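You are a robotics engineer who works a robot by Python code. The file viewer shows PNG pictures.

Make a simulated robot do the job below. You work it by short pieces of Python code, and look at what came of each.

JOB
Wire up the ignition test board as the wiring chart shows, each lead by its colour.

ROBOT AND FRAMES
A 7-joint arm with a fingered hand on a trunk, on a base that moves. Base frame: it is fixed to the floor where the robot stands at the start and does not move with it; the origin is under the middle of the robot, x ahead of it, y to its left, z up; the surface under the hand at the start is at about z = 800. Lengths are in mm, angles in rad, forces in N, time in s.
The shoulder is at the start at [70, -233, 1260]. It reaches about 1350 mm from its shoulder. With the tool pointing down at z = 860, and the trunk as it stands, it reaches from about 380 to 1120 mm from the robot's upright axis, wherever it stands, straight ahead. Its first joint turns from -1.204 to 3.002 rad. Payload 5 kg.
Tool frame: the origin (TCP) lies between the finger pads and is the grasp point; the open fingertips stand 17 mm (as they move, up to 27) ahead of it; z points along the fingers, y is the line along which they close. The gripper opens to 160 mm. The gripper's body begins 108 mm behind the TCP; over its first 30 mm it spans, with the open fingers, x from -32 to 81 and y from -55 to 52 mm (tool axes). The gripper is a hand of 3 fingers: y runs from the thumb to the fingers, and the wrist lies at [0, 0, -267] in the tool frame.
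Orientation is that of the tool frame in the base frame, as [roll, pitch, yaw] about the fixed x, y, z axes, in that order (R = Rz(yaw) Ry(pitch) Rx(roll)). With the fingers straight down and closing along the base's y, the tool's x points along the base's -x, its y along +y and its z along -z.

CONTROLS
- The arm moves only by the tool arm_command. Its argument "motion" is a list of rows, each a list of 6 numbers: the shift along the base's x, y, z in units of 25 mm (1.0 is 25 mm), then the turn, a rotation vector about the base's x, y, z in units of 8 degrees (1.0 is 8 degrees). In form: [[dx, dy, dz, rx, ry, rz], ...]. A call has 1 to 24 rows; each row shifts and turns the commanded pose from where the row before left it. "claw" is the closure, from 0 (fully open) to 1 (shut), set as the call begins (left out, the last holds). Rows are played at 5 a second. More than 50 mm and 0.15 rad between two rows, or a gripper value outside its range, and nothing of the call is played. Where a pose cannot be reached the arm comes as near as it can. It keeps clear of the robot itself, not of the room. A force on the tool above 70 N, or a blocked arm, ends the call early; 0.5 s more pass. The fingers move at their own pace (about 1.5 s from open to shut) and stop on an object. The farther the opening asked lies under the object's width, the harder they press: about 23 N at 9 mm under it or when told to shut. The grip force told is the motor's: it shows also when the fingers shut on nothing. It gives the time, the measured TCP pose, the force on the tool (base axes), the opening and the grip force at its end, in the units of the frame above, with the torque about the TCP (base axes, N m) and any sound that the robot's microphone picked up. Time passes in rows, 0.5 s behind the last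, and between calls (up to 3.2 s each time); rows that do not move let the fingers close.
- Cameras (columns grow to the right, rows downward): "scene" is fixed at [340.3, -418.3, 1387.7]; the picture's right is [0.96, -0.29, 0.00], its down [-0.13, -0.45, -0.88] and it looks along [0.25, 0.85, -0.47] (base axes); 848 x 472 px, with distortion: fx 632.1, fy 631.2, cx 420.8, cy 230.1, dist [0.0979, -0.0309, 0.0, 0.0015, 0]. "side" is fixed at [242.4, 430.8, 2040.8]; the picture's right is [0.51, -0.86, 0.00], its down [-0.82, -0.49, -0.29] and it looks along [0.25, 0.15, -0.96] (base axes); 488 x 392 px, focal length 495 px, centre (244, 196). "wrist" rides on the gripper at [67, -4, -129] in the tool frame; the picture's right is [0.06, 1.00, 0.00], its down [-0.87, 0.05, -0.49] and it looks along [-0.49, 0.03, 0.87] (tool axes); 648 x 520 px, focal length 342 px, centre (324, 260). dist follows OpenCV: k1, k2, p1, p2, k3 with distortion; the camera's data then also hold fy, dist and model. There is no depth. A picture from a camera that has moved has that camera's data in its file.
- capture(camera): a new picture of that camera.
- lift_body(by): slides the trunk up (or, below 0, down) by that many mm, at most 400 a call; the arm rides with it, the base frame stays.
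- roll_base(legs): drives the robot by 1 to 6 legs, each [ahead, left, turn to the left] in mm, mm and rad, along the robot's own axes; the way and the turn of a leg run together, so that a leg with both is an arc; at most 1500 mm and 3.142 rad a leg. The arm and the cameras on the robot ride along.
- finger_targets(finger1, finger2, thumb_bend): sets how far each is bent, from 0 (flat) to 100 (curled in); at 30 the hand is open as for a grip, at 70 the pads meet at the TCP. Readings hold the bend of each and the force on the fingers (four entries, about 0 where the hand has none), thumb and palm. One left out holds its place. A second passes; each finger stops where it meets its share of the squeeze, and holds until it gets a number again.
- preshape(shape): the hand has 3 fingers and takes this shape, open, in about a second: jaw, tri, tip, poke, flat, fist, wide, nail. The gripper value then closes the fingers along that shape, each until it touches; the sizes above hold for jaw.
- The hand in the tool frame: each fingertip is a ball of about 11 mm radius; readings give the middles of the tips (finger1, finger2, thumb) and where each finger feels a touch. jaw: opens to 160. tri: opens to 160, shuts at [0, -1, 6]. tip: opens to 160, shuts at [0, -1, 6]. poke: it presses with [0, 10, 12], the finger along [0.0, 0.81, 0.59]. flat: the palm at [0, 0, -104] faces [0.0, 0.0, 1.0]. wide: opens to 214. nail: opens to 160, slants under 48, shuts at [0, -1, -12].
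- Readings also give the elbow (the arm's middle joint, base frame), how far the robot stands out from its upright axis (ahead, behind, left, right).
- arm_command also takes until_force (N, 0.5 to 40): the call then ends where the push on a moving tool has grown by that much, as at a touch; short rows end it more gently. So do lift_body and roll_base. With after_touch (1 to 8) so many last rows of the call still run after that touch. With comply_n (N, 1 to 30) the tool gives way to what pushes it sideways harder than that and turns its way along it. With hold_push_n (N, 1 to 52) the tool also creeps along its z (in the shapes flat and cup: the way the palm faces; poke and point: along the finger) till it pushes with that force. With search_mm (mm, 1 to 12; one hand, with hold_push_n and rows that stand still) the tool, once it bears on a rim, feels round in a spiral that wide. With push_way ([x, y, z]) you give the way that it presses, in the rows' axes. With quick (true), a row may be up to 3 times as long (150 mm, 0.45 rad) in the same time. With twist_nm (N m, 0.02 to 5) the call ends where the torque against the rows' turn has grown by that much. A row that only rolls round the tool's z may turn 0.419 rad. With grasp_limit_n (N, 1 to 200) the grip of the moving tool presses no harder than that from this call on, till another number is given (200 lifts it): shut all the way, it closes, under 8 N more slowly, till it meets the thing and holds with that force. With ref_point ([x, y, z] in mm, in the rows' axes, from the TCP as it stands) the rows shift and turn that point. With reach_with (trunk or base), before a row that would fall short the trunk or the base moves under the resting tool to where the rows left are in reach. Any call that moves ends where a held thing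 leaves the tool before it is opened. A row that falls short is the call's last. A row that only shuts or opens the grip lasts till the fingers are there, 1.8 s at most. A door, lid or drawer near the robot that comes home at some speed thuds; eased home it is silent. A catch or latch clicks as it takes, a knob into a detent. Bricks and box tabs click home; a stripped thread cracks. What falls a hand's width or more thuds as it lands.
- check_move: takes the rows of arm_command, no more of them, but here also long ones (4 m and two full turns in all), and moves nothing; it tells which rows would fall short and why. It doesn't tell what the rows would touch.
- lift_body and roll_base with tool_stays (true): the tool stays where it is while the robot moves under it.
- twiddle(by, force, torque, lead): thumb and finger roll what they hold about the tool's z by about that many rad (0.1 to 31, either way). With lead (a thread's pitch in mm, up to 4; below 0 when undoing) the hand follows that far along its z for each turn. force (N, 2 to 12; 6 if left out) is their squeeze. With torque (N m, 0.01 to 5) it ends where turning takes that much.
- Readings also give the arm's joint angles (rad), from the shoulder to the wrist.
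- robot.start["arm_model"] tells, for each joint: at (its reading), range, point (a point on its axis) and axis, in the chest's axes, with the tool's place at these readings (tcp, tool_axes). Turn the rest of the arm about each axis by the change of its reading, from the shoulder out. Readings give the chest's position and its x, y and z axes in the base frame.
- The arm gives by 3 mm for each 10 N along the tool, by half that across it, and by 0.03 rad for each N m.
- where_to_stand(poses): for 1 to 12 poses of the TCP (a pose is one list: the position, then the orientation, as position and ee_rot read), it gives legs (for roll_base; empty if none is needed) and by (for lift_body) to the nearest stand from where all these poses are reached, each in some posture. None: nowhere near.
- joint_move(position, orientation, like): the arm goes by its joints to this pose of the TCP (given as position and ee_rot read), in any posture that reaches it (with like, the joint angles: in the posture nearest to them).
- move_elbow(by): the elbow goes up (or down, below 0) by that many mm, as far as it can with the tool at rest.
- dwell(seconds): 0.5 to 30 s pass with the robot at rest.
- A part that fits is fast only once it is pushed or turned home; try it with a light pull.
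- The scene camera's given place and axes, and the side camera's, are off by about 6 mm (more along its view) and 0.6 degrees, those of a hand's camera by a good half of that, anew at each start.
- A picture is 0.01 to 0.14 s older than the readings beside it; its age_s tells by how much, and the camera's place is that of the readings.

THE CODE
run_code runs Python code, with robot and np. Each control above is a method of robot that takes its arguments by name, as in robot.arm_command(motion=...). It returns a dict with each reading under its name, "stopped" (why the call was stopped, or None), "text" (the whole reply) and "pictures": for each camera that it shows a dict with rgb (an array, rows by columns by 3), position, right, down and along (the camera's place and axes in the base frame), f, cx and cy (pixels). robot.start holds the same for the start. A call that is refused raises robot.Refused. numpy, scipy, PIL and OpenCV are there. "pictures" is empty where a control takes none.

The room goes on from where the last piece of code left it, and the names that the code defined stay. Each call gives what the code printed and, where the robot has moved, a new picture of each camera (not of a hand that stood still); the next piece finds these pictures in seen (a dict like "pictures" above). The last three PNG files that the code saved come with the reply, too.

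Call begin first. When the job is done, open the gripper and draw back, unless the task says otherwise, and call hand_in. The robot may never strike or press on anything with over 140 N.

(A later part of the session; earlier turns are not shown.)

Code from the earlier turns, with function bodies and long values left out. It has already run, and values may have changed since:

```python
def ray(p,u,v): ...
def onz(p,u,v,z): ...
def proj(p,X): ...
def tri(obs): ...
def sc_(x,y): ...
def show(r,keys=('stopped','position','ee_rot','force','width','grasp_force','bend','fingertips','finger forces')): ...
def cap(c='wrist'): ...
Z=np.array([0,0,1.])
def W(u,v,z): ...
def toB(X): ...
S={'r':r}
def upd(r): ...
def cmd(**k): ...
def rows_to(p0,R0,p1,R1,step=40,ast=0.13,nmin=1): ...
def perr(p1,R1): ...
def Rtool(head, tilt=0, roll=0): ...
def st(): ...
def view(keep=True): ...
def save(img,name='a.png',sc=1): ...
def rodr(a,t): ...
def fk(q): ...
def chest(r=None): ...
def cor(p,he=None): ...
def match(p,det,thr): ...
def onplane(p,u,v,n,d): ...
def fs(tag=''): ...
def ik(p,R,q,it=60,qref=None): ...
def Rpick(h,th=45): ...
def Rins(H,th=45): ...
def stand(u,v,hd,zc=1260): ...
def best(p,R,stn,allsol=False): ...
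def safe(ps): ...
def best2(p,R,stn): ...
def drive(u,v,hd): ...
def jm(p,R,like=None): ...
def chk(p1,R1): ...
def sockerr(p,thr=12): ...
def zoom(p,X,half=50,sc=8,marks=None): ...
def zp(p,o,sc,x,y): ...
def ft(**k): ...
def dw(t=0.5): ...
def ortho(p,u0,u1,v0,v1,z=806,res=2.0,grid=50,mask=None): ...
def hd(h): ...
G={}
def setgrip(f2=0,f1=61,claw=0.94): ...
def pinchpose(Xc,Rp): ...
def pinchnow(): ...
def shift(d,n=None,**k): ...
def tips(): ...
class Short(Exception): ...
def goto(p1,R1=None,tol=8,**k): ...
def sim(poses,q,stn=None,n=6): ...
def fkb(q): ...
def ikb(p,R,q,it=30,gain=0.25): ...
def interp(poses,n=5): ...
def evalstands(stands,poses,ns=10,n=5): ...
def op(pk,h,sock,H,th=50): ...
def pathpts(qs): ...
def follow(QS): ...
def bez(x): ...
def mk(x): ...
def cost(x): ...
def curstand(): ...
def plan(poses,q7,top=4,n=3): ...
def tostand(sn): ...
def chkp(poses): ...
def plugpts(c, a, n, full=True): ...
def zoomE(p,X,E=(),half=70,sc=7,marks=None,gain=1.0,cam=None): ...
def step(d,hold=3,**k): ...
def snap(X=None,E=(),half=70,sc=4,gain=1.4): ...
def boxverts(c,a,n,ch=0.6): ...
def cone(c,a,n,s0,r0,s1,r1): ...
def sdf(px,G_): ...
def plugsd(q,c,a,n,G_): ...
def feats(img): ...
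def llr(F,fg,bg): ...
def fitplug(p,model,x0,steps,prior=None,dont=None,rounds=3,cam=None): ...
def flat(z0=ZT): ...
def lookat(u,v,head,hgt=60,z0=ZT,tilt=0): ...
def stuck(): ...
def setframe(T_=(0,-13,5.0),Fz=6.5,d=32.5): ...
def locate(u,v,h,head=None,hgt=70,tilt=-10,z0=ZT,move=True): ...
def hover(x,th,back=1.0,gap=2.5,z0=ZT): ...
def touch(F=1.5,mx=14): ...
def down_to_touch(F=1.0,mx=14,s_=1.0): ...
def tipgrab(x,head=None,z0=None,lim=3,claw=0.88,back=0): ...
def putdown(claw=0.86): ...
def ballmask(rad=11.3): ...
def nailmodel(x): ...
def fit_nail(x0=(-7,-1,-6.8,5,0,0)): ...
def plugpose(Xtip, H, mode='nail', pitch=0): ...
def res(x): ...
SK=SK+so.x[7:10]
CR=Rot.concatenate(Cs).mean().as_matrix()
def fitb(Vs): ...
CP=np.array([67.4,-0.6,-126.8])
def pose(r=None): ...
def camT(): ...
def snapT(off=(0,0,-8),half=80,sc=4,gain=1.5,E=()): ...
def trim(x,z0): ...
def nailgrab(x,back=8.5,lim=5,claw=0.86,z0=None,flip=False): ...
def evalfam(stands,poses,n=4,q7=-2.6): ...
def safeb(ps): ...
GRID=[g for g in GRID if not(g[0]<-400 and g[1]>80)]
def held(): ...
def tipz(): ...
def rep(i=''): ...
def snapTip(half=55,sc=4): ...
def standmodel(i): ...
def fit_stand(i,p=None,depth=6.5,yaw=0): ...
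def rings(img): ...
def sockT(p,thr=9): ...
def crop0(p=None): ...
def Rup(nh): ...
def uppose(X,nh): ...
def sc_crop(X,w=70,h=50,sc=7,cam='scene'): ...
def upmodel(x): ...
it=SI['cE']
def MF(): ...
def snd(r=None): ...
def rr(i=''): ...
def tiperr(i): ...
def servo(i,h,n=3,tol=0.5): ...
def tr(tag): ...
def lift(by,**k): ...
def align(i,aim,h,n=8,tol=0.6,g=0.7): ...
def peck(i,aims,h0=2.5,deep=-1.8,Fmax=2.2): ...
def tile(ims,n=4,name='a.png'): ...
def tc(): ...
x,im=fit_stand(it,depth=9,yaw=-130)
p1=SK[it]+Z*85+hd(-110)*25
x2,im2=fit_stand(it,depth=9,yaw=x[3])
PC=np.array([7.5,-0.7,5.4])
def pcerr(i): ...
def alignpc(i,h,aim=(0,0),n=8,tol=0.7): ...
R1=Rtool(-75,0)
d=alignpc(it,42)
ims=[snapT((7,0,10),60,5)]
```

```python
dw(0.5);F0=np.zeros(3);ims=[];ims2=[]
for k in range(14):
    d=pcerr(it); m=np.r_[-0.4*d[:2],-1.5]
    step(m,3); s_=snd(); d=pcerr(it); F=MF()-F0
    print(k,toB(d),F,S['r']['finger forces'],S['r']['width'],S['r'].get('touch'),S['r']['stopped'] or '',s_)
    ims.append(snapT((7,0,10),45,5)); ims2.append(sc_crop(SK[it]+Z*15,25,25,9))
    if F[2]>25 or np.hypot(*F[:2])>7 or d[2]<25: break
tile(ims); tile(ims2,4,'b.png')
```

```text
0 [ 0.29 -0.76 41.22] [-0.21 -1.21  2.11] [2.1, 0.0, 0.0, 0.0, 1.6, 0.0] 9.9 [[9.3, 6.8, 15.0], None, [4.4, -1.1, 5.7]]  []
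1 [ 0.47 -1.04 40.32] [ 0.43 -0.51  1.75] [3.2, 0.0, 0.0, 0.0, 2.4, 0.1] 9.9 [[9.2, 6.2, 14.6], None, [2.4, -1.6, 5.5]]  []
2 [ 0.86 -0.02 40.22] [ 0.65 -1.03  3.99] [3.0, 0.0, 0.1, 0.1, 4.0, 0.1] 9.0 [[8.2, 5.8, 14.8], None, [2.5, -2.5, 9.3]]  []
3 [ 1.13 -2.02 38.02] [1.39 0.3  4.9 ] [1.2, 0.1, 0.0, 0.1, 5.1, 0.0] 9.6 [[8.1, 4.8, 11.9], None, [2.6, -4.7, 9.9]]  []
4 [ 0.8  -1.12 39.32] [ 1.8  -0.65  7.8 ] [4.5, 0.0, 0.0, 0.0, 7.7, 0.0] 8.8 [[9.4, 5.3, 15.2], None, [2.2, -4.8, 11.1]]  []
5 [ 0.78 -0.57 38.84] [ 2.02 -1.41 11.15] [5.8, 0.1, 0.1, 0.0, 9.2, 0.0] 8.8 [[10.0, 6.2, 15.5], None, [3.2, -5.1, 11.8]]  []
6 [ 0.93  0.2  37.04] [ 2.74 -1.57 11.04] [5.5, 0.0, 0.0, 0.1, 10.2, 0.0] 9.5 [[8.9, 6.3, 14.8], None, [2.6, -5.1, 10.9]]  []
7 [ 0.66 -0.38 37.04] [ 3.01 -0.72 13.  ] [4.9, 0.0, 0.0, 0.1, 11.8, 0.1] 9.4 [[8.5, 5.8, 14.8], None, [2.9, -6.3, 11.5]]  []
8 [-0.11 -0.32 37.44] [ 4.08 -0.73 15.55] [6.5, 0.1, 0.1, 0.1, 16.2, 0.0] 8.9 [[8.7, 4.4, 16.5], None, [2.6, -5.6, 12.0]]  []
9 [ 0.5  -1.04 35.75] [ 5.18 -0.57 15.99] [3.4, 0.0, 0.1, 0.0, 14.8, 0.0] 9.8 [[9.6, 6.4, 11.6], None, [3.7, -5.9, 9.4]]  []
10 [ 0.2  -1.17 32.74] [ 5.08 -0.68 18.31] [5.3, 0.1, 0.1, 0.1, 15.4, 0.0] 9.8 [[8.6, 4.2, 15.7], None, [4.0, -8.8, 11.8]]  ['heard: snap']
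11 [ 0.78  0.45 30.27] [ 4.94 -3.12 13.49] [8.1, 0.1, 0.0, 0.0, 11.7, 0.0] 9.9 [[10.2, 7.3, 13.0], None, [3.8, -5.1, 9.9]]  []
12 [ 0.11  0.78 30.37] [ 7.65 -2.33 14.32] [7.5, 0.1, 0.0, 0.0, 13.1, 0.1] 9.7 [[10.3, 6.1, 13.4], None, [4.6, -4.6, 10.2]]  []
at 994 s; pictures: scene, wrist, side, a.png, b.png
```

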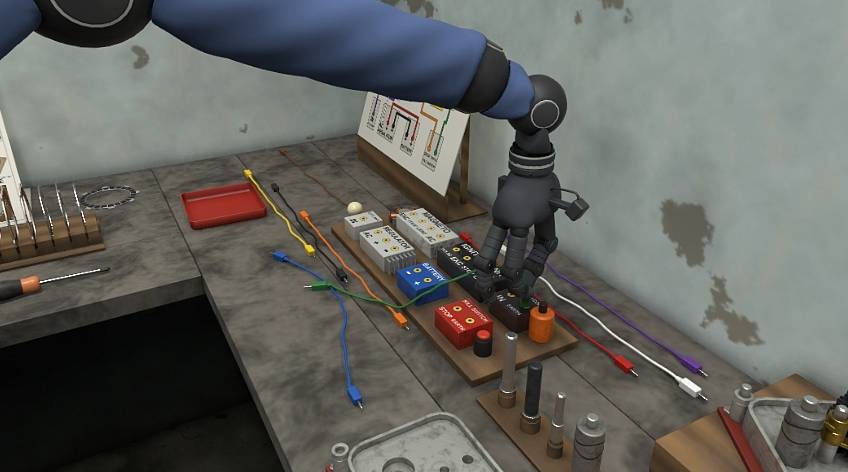

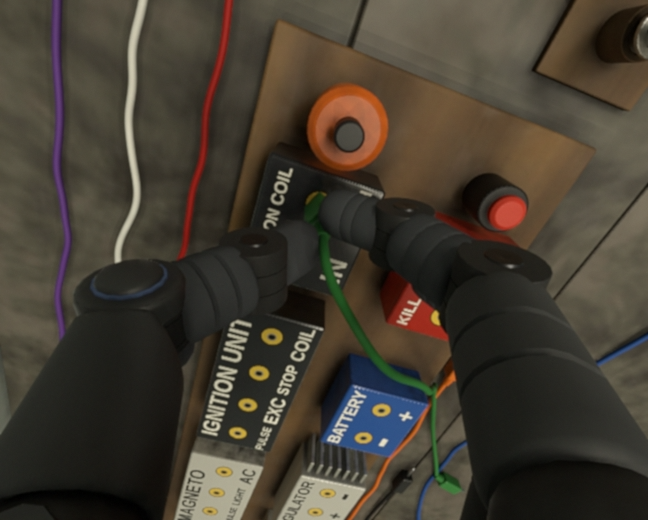

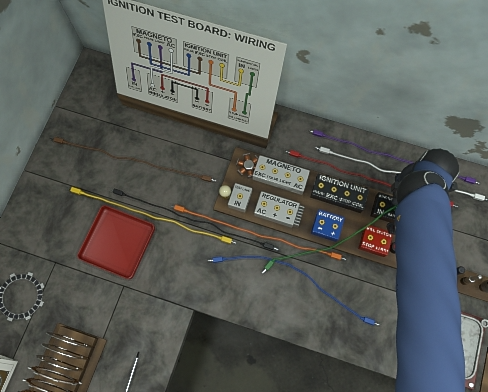

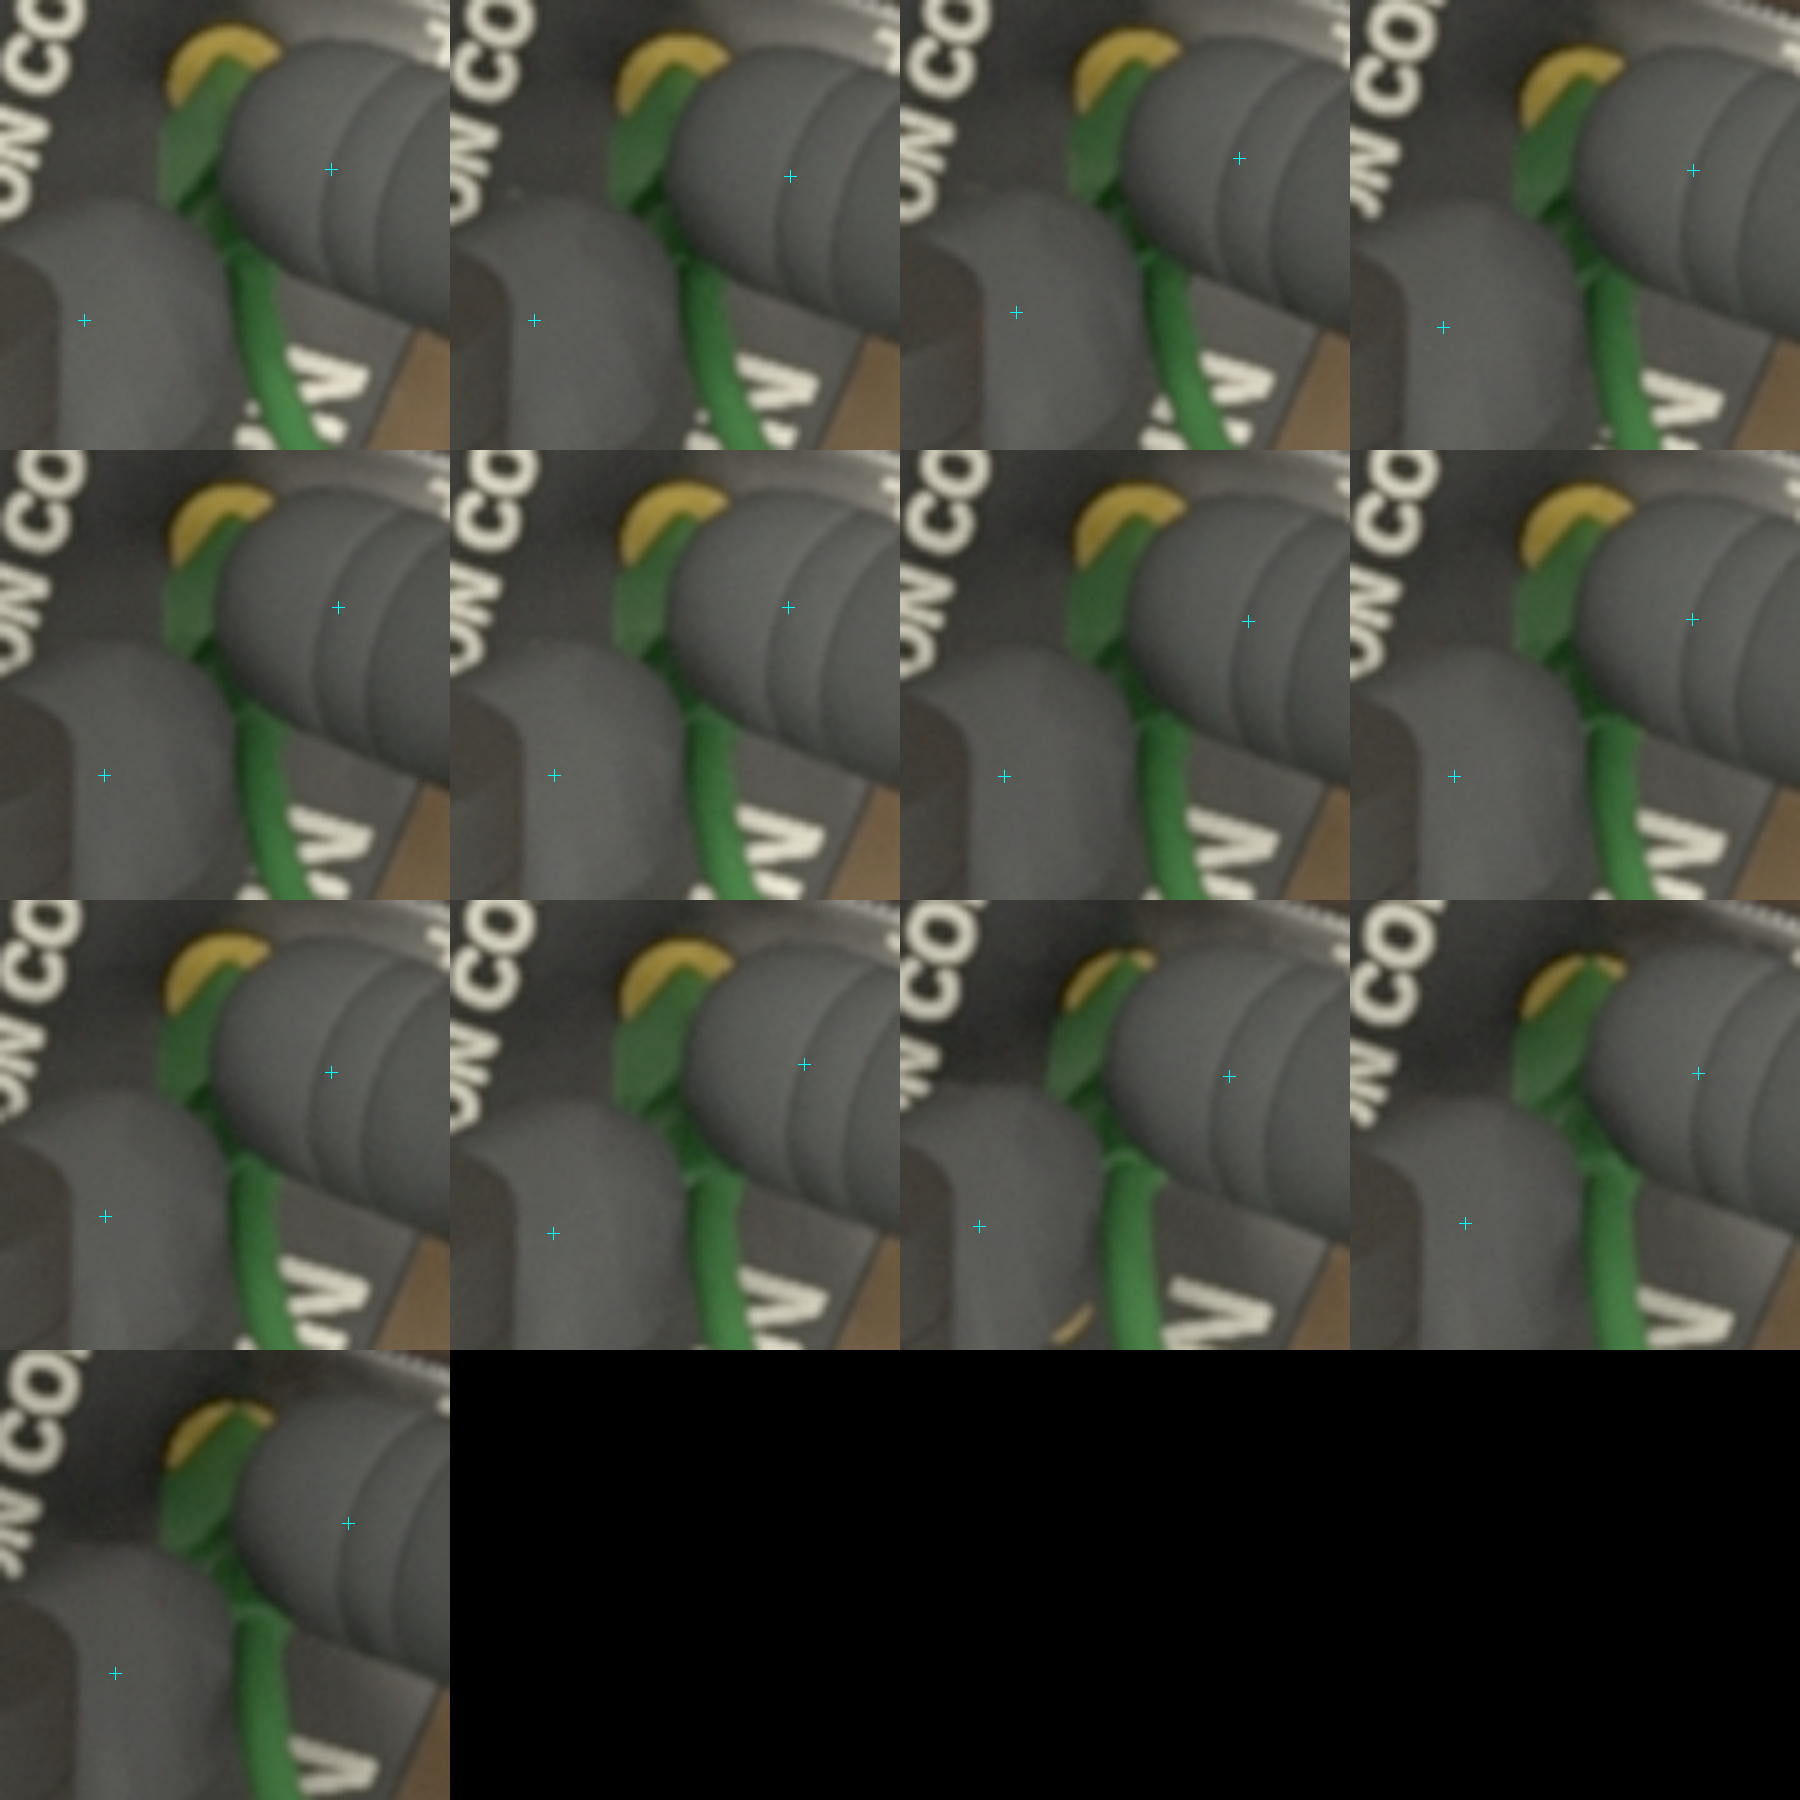

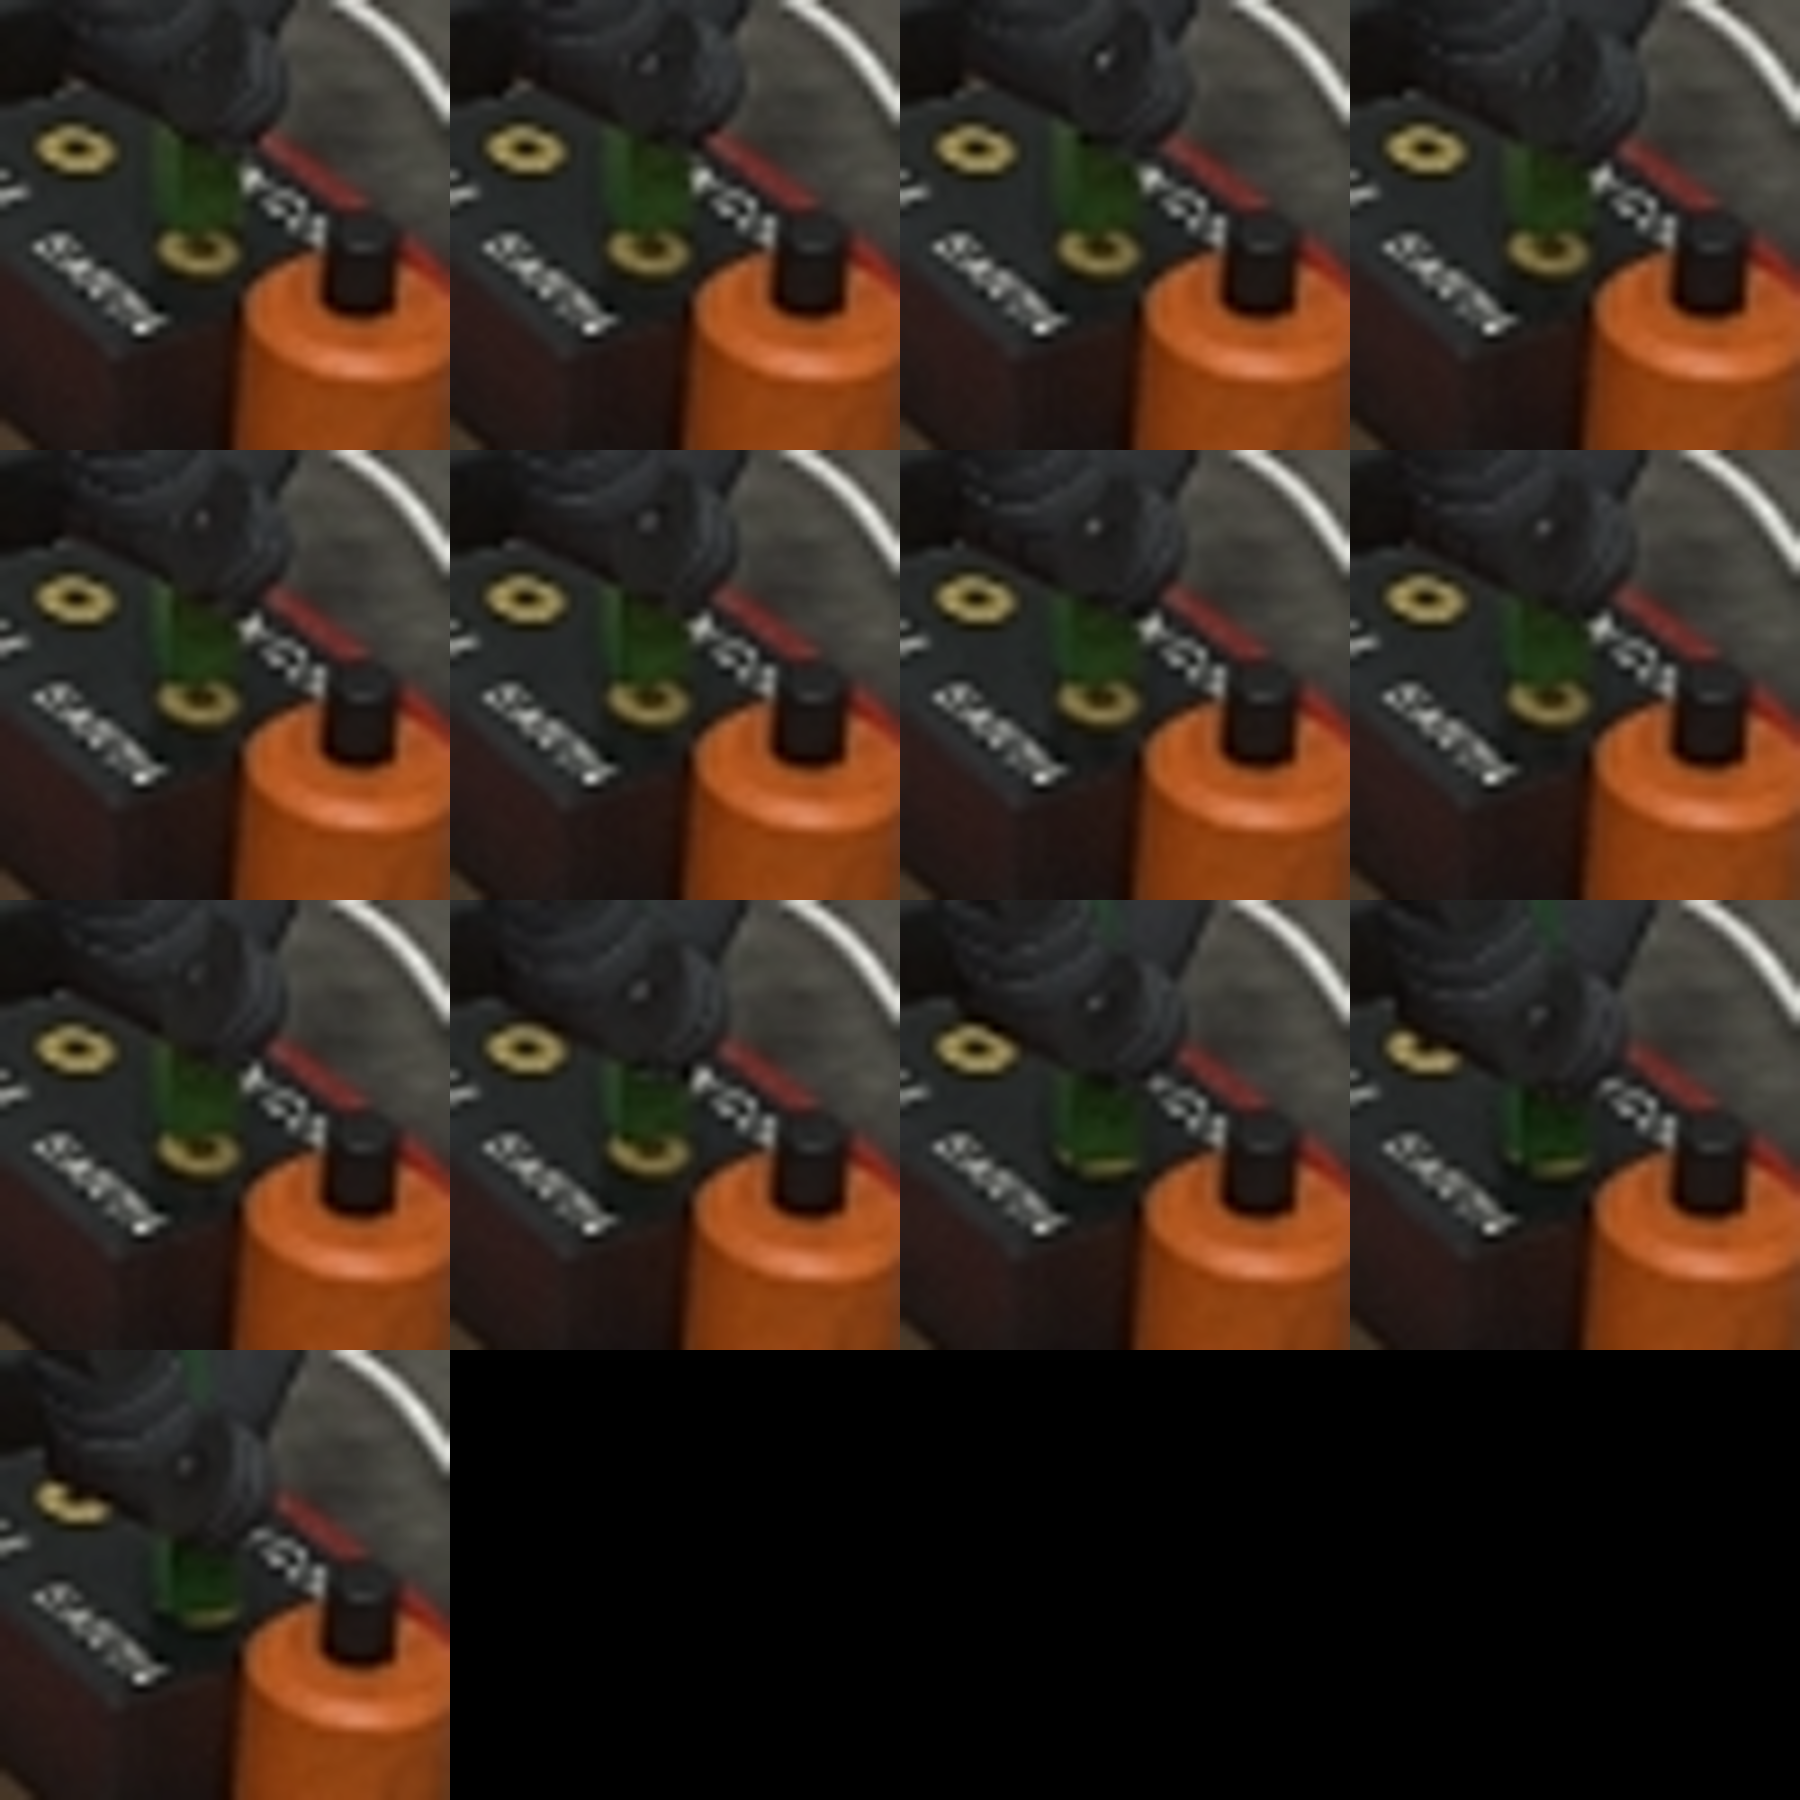

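```python
step([0,0,6],2); print(MF(),snd())
ft(finger1=60,thumb_bend=60); fs()
step([0,0,20],1); step([0,0,20],1); print(MF(),snd())
x,im=fit_stand(it,depth=13,yaw=0); tile([im,sc_crop(SK[it]+Z*15,40,40,9)])
```

```text
[ 6.17 -3.07  6.88] []
 [61.0, 48.0, 60.0] [[14.6, 30.1, 5.8], [-15.5, 55.0, 5.9], [0.1, -31.4, 3.7]] [0.0, 0.0, 0.0, 0.1, 0.1, 0.0] 48.0 0.0
[-0.27 -0.76  0.4 ] []
[  0.77   0.33   9.77 -25.37   0.45  -1.62] 1.0 0.01
[  0.77   0.33   9.83 -24.19   0.44  -1.74] 1.0 0.01
[ 0.98 -0.03  9.77 65.71  0.06 -0.87] 1.0 0.01
at 997 s; pictures: scene, wrist, side, a.png
```

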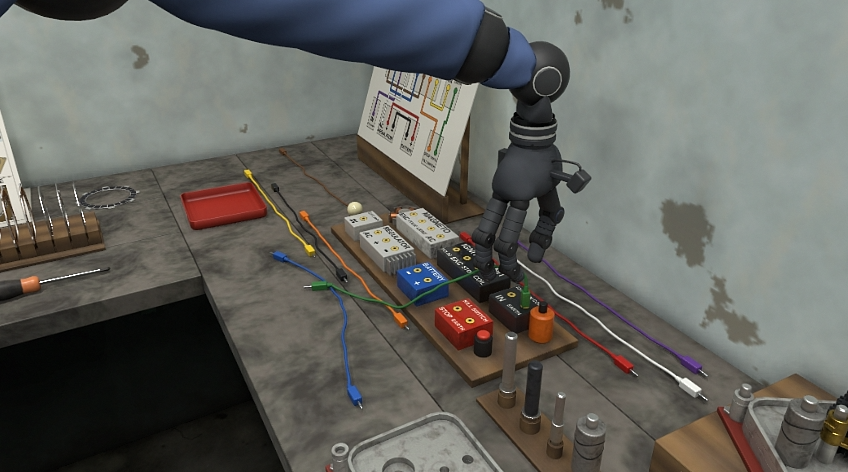

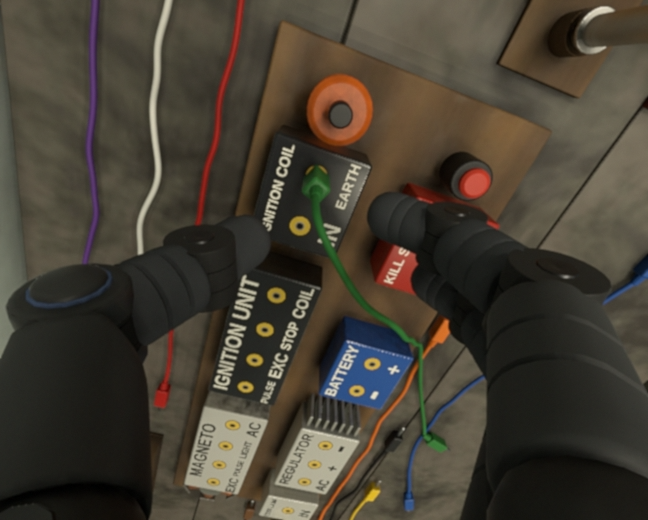

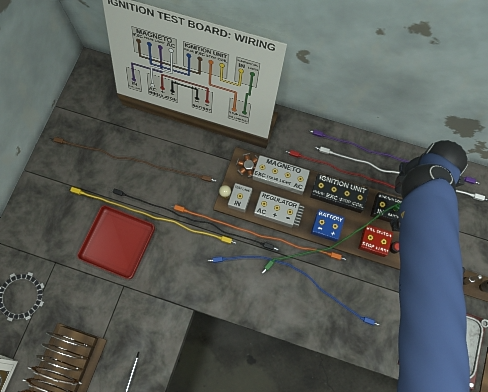

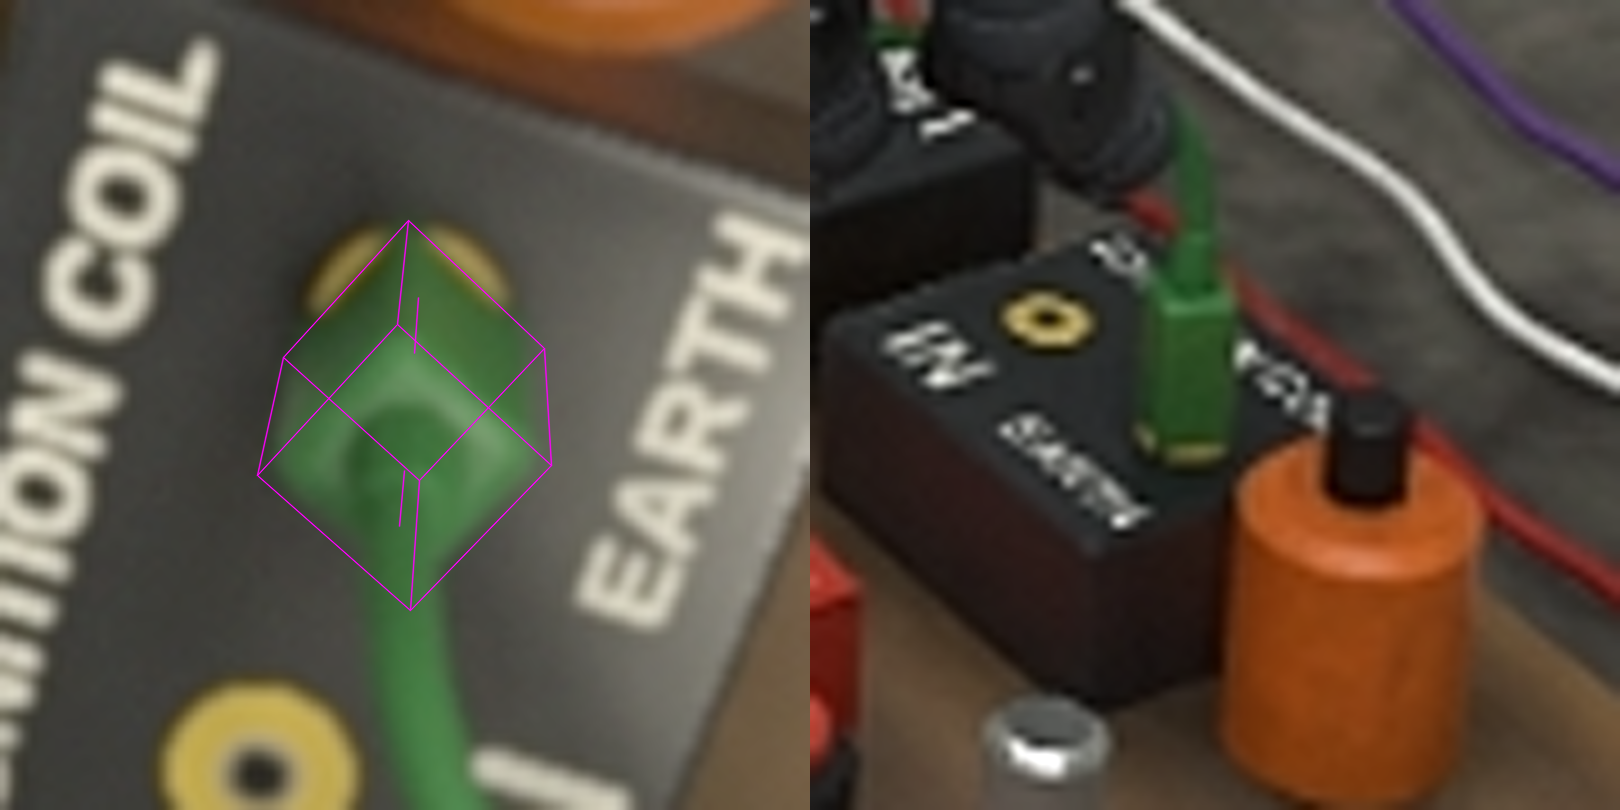

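```python
R1=Rtool(-115+90-30,0)
goto(SK[it]+Z*80-R1@PC,R1)
upd(robot.preshape(shape='tip')); cmd(motion=[[0]*6]*8,claw=0.78); fs()
goto(SK[it]+Z*40-R1@PC,R1,step=12); d=alignpc(it,21); print(toB(d))
ims=[snapT((7,0,10),60,5)]
cmd(motion=[[0]*6]*10,claw=1.0,grasp_limit_n=8); fs(); print(MF(),S['r'].get('touch')); ims.append(snapT((7,0,10),60,5))
for k in range(3): dw(0.5); fs(); print(MF(),S['r'].get('touch'))
F0=MF()
for k in range(5):
    step([0,0,1],3); F=MF()-F0; print(toB(pcerr(it)),F,S['r']['finger forces'],snd(),S['r']['stopped'])
    if F[2]<-3.5: break
ims.append(snapT((7,0,10),60,5))
cmd(motion=[[0]*6]*5,claw=0.78); step([0,0,20],1); step([0,0,25],1)
ims.append(sc_crop(SK[it]+Z*15,40,40,9)); tile(ims,2)
```

```text
[61.0, 62.0, 61.0] [[14.6, 27.8, 6.2], [-15.3, 28.0, 6.4], [-0.4, -30.0, 4.7]] [0.2, 0.0, 0.1, 0.0, 0.1, 0.0] 34.4 0.1
pose error (np.float64(4.121299890276246), np.float64(0.22773064308185106))
[-1.45  1.52 20.4 ]
 [69.0, 71.0, 69.0] [[15.3, 11.5, 6.2], [-15.8, 8.2, 4.4], [-0.1, -16.0, 5.3]] [3.2, 0.0, 0.0, 0.0, 3.1, 0.1] 2.1 3.8
[-0.12  0.13 -0.03] [[11.0, 3.6, 6.1], None, [5.9, -6.9, 5.2]]
 [69.0, 71.0, 69.0] [[15.3, 11.5, 6.2], [-15.8, 8.2, 4.4], [-0.1, -16.0, 5.3]] [3.2, 0.0, 0.0, 0.0, 3.2, 0.0] 2.1 3.2
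[-0.11 -0.25  0.18] [[11.3, 4.0, 7.1], None, [5.4, -6.5, 5.3]]
 [69.0, 71.0, 69.0] [[15.3, 11.5, 6.2], [-15.8, 8.2, 4.4], [-0.1, -16.0, 5.3]] [3.1, 0.1, 0.0, 0.0, 3.1, 0.1] 2.1 3.8
[-0.36 -0.12  0.33] [[11.1, 3.8, 7.1], None, [4.8, -6.4, 4.9]]
 [69.0, 71.0, 69.0] [[15.3, 11.5, 6.2], [-15.8, 8.2, 4.4], [-0.1, -16.0, 5.3]] [3.2, 0.0, 0.0, 0.0, 3.2, 0.0] 2.1 4.4
[ 0.3   0.19 -0.23] [[11.2, 4.5, 7.3], None, [5.1, -7.8, 4.5]]
[ 1.17 -1.81 22.7 ] [-0.57 -0.44  0.11] [3.2, 0.0, 0.1, 0.0, 3.1, 0.0] [] None
[ 1.01 -1.7  23.2 ] [-0.83  0.18 -1.16] [2.8, 0.0, 0.1, 0.0, 3.1, 0.1] [] None
[ 0.8  -0.83 22.7 ] [-0.64 -0.01 -2.27] [4.9, 0.0, 0.0, 0.0, 5.4, 0.0] [] None
[ 0.56  0.1  23.  ] [-0.32 -0.79 -4.84] [5.9, 0.0, 0.0, 0.0, 5.3, 0.0] [] None
at 1023 s; pictures: scene, wrist, side, a.png
```

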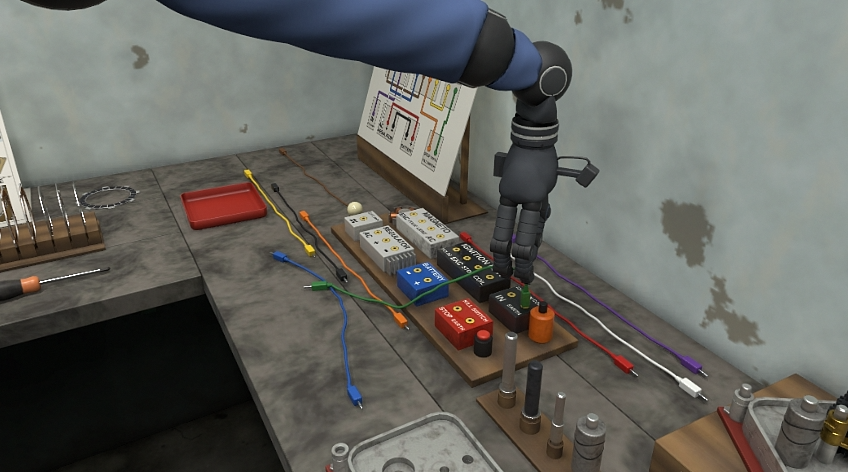

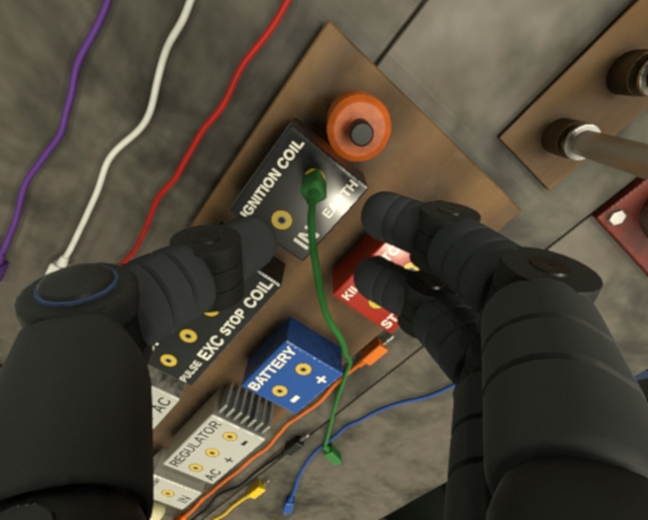

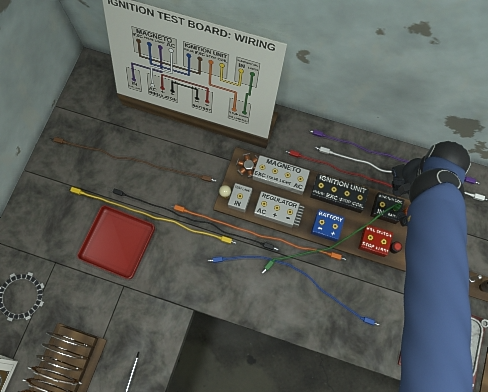

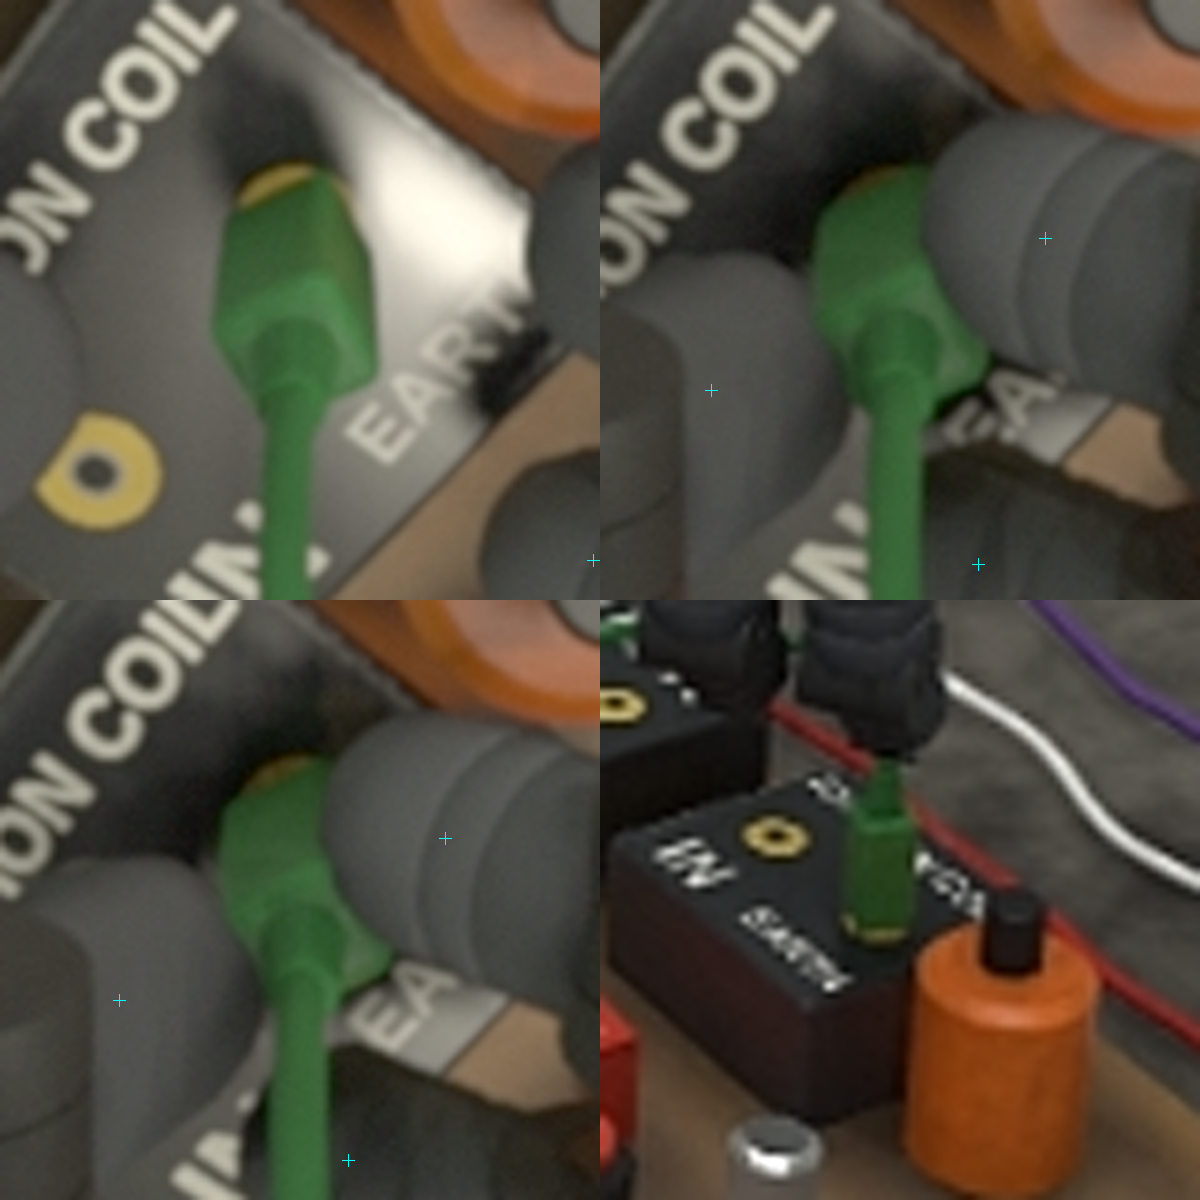

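```python
print(len(GRID),GRID[:3])
goto(pose()[0]+Z*90)
cmd(motion=[[0]*6]*4,claw=0.3)
goto(W(560,330,1010),Rtool(-60,10)); st()
p=view(False); im=ortho(p,380,720,100,620,805,0.5,50); save(im,'a.png')
```

```text
540 [(-240, 170, 70, 980), (-240, 170, 70, 1080), (-240, 170, 70, 1180)]
pose error (np.float64(4.457060617140755), np.float64(0.29378731145730064))
tcpB [ 564.12  328.69 1008.9 ] zB [0.09, -0.15, -0.99] xB [0.5, -0.85, 0.17] F [0.7, 0.1, -0.3] w 111.8 g 0.1 q [-0.073, 2.429, -1.299, 1.454, -0.454, 0.897, -0.515] elb [ 118.56  216.1  1531.2 ] None
at 1029 s; pictures: scene, wrist, side, a.png
```

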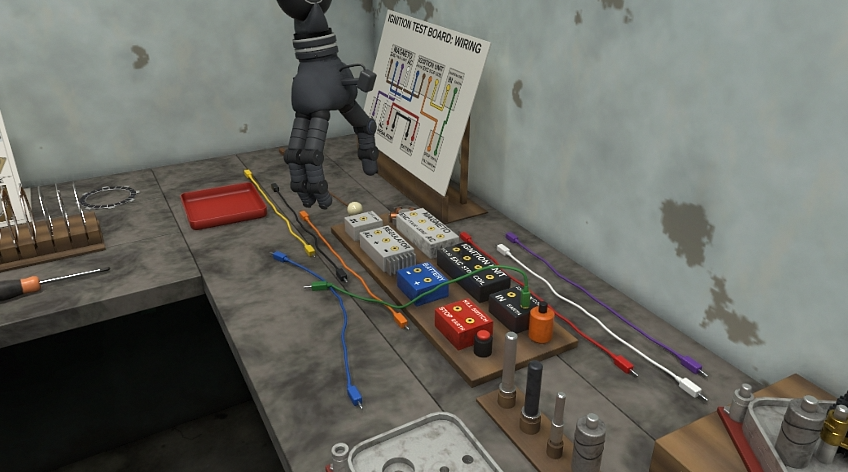

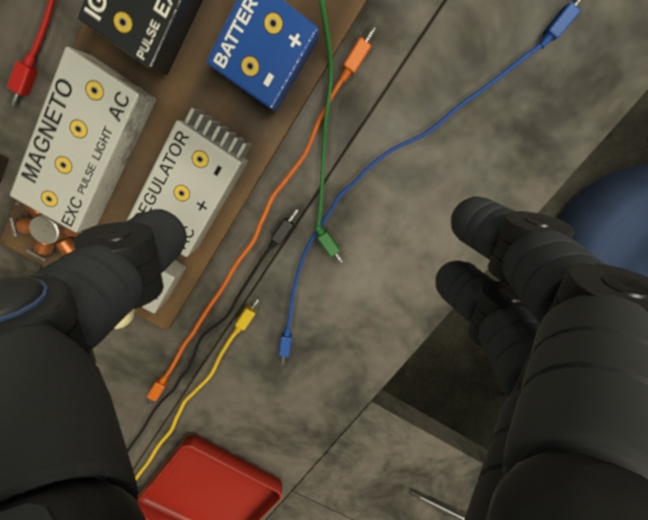

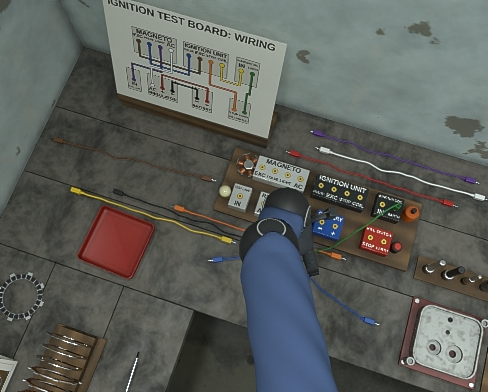

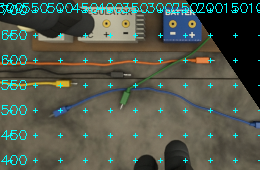

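```python
x,im=locate(521,372,155,head=-40,hgt=50); p=view(False)
tile([im,ortho(p,470,570,320,420,803,6,20)])
gL=x
```

```text
plug [523.91 369.8  157.21] 1.0 0.01
at 1031 s; pictures: scene, wrist, side, a.png
```

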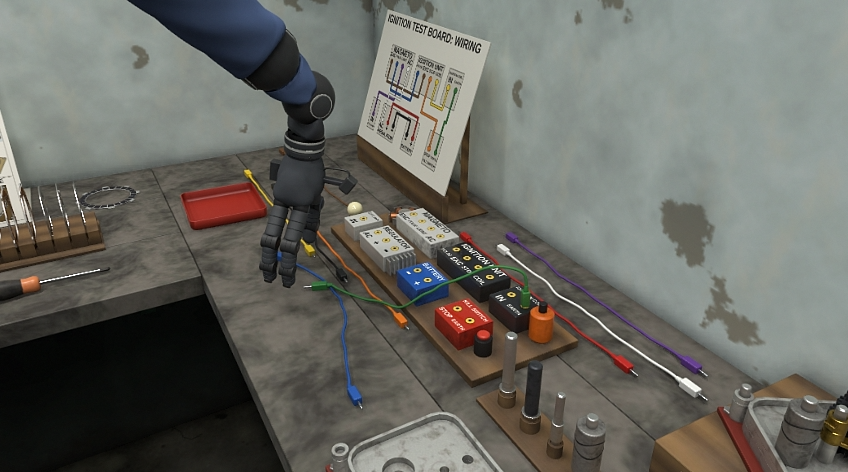

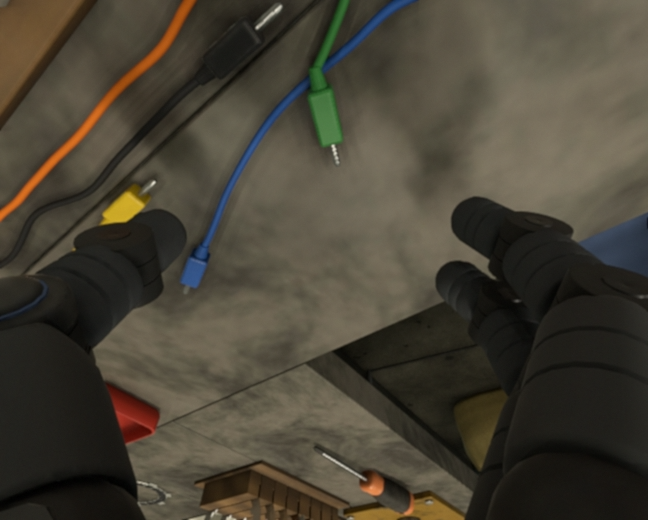

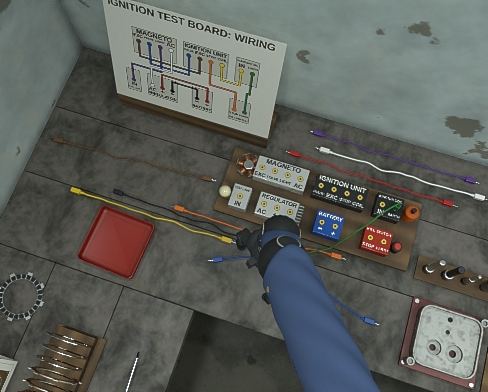

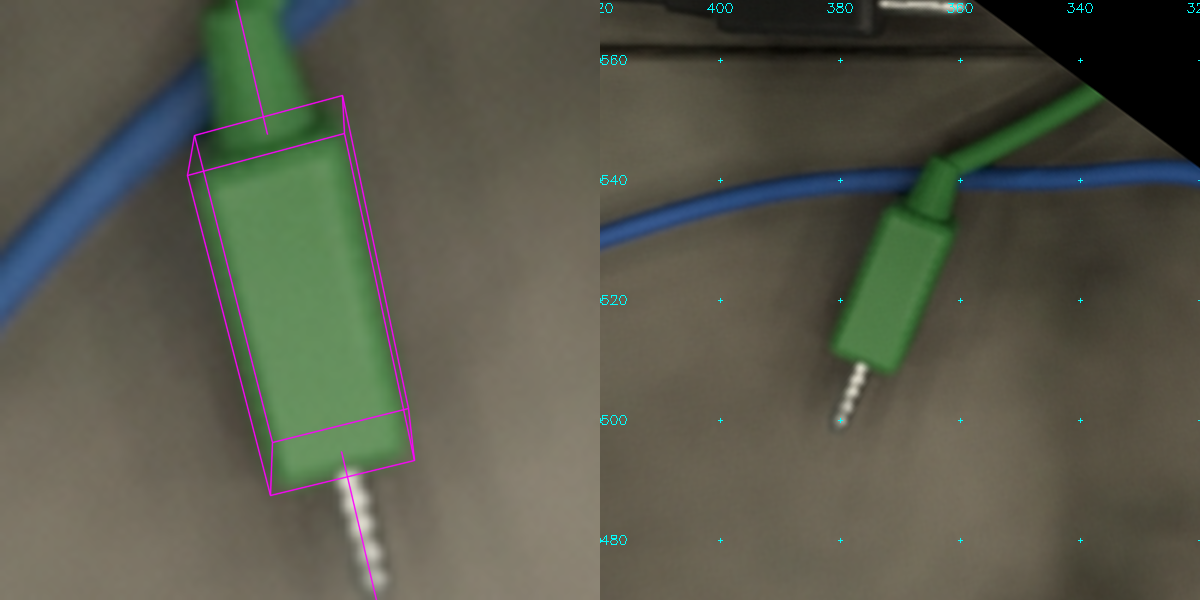

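```python
ims=tipgrab(gL,back=-4,lim=4)
step([0,0,6],1); fs()
p0,R0=pose(); R1=Rtool(-18,0)
goto(W(480,290,p0[2]),R1,step=10); fs()
goto(W(458,205,p0[2]),R1,step=10); fs(); ims.append(snapT((0,0,10)))
putdown(); tile(ims,2)
cmd(motion=[[0]*6]*4,claw=0.5)
x,im=locate(455,206,162,hgt=60); gL=x; save(im,'b.png')
```

```text
touch 6 [521.62 371.51 819.5 ] [-0.17, 0.0, 1.73] [0.0, 0.1, 0.0, 0.0, 0.0, 0.1] None
 [68.0, 68.0, 69.0] [[14.6, 15.5, 6.1], [-14.9, 15.1, 6.9], [0.1, -14.9, 5.4]] [2.1, 2.5, 0.1, 0.0, 6.4, 0.0] 5.5 4.3
[522.1  372.32 819.6 ] [[15.4, 5.7, 7.4], [-10.2, 6.3, 7.2], [-0.5, -8.0, 10.0]]
 [68.0, 68.0, 69.0] [[14.6, 15.5, 6.1], [-14.9, 14.5, 7.2], [0.1, -14.9, 5.4]] [1.9, 2.1, 0.0, 0.1, 4.1, 0.0] 6.3 2.7
[[14.1, 6.0, 6.1], [-9.6, 8.0, 7.8], [1.0, -6.5, 7.4]] None
 [68.0, 68.0, 69.0] [[14.6, 15.5, 6.1], [-14.9, 14.5, 7.2], [0.1, -14.9, 5.4]] [1.8, 2.1, 0.0, 0.0, 4.0, 0.1] 6.3 2.8
 [68.0, 68.0, 68.0] [[14.6, 15.5, 6.1], [-14.9, 14.5, 7.2], [0.1, -14.9, 5.4]] [1.8, 2.2, 0.0, 0.1, 4.0, 0.0] 6.3 3.2
 [68.0, 68.0, 68.0] [[14.6, 15.5, 6.1], [-14.9, 14.5, 7.2], [0.1, -14.9, 5.4]] [1.8, 2.0, 0.1, 0.0, 3.9, 0.0] 6.4 2.9
touch 11 [458.66 206.23 819.8 ] [0.57, 0.03, 3.28] [2.1, 2.7, 0.0, 0.1, 8.6, 0.0] [[14.5, 6.2, 6.6], [-10.1, 6.3, 7.0], [1.1, -11.0, 12.1]]
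open [64.0, 64.0, 64.0] [[14.9, 21.2, 7.5], [-14.7, 22.0, 5.4], [0.1, -23.0, 4.9]] [0.1, 0.0, 0.0, 0.1, 0.0, 0.0] 22.4 0.1
pose error (np.float64(4.2532340636273975), np.float64(0.16205692340354108))
plug [460.18 203.61 164.51] 0.99 0.0
at 1069 s; pictures: scene, wrist, side, a.png, b.png
```

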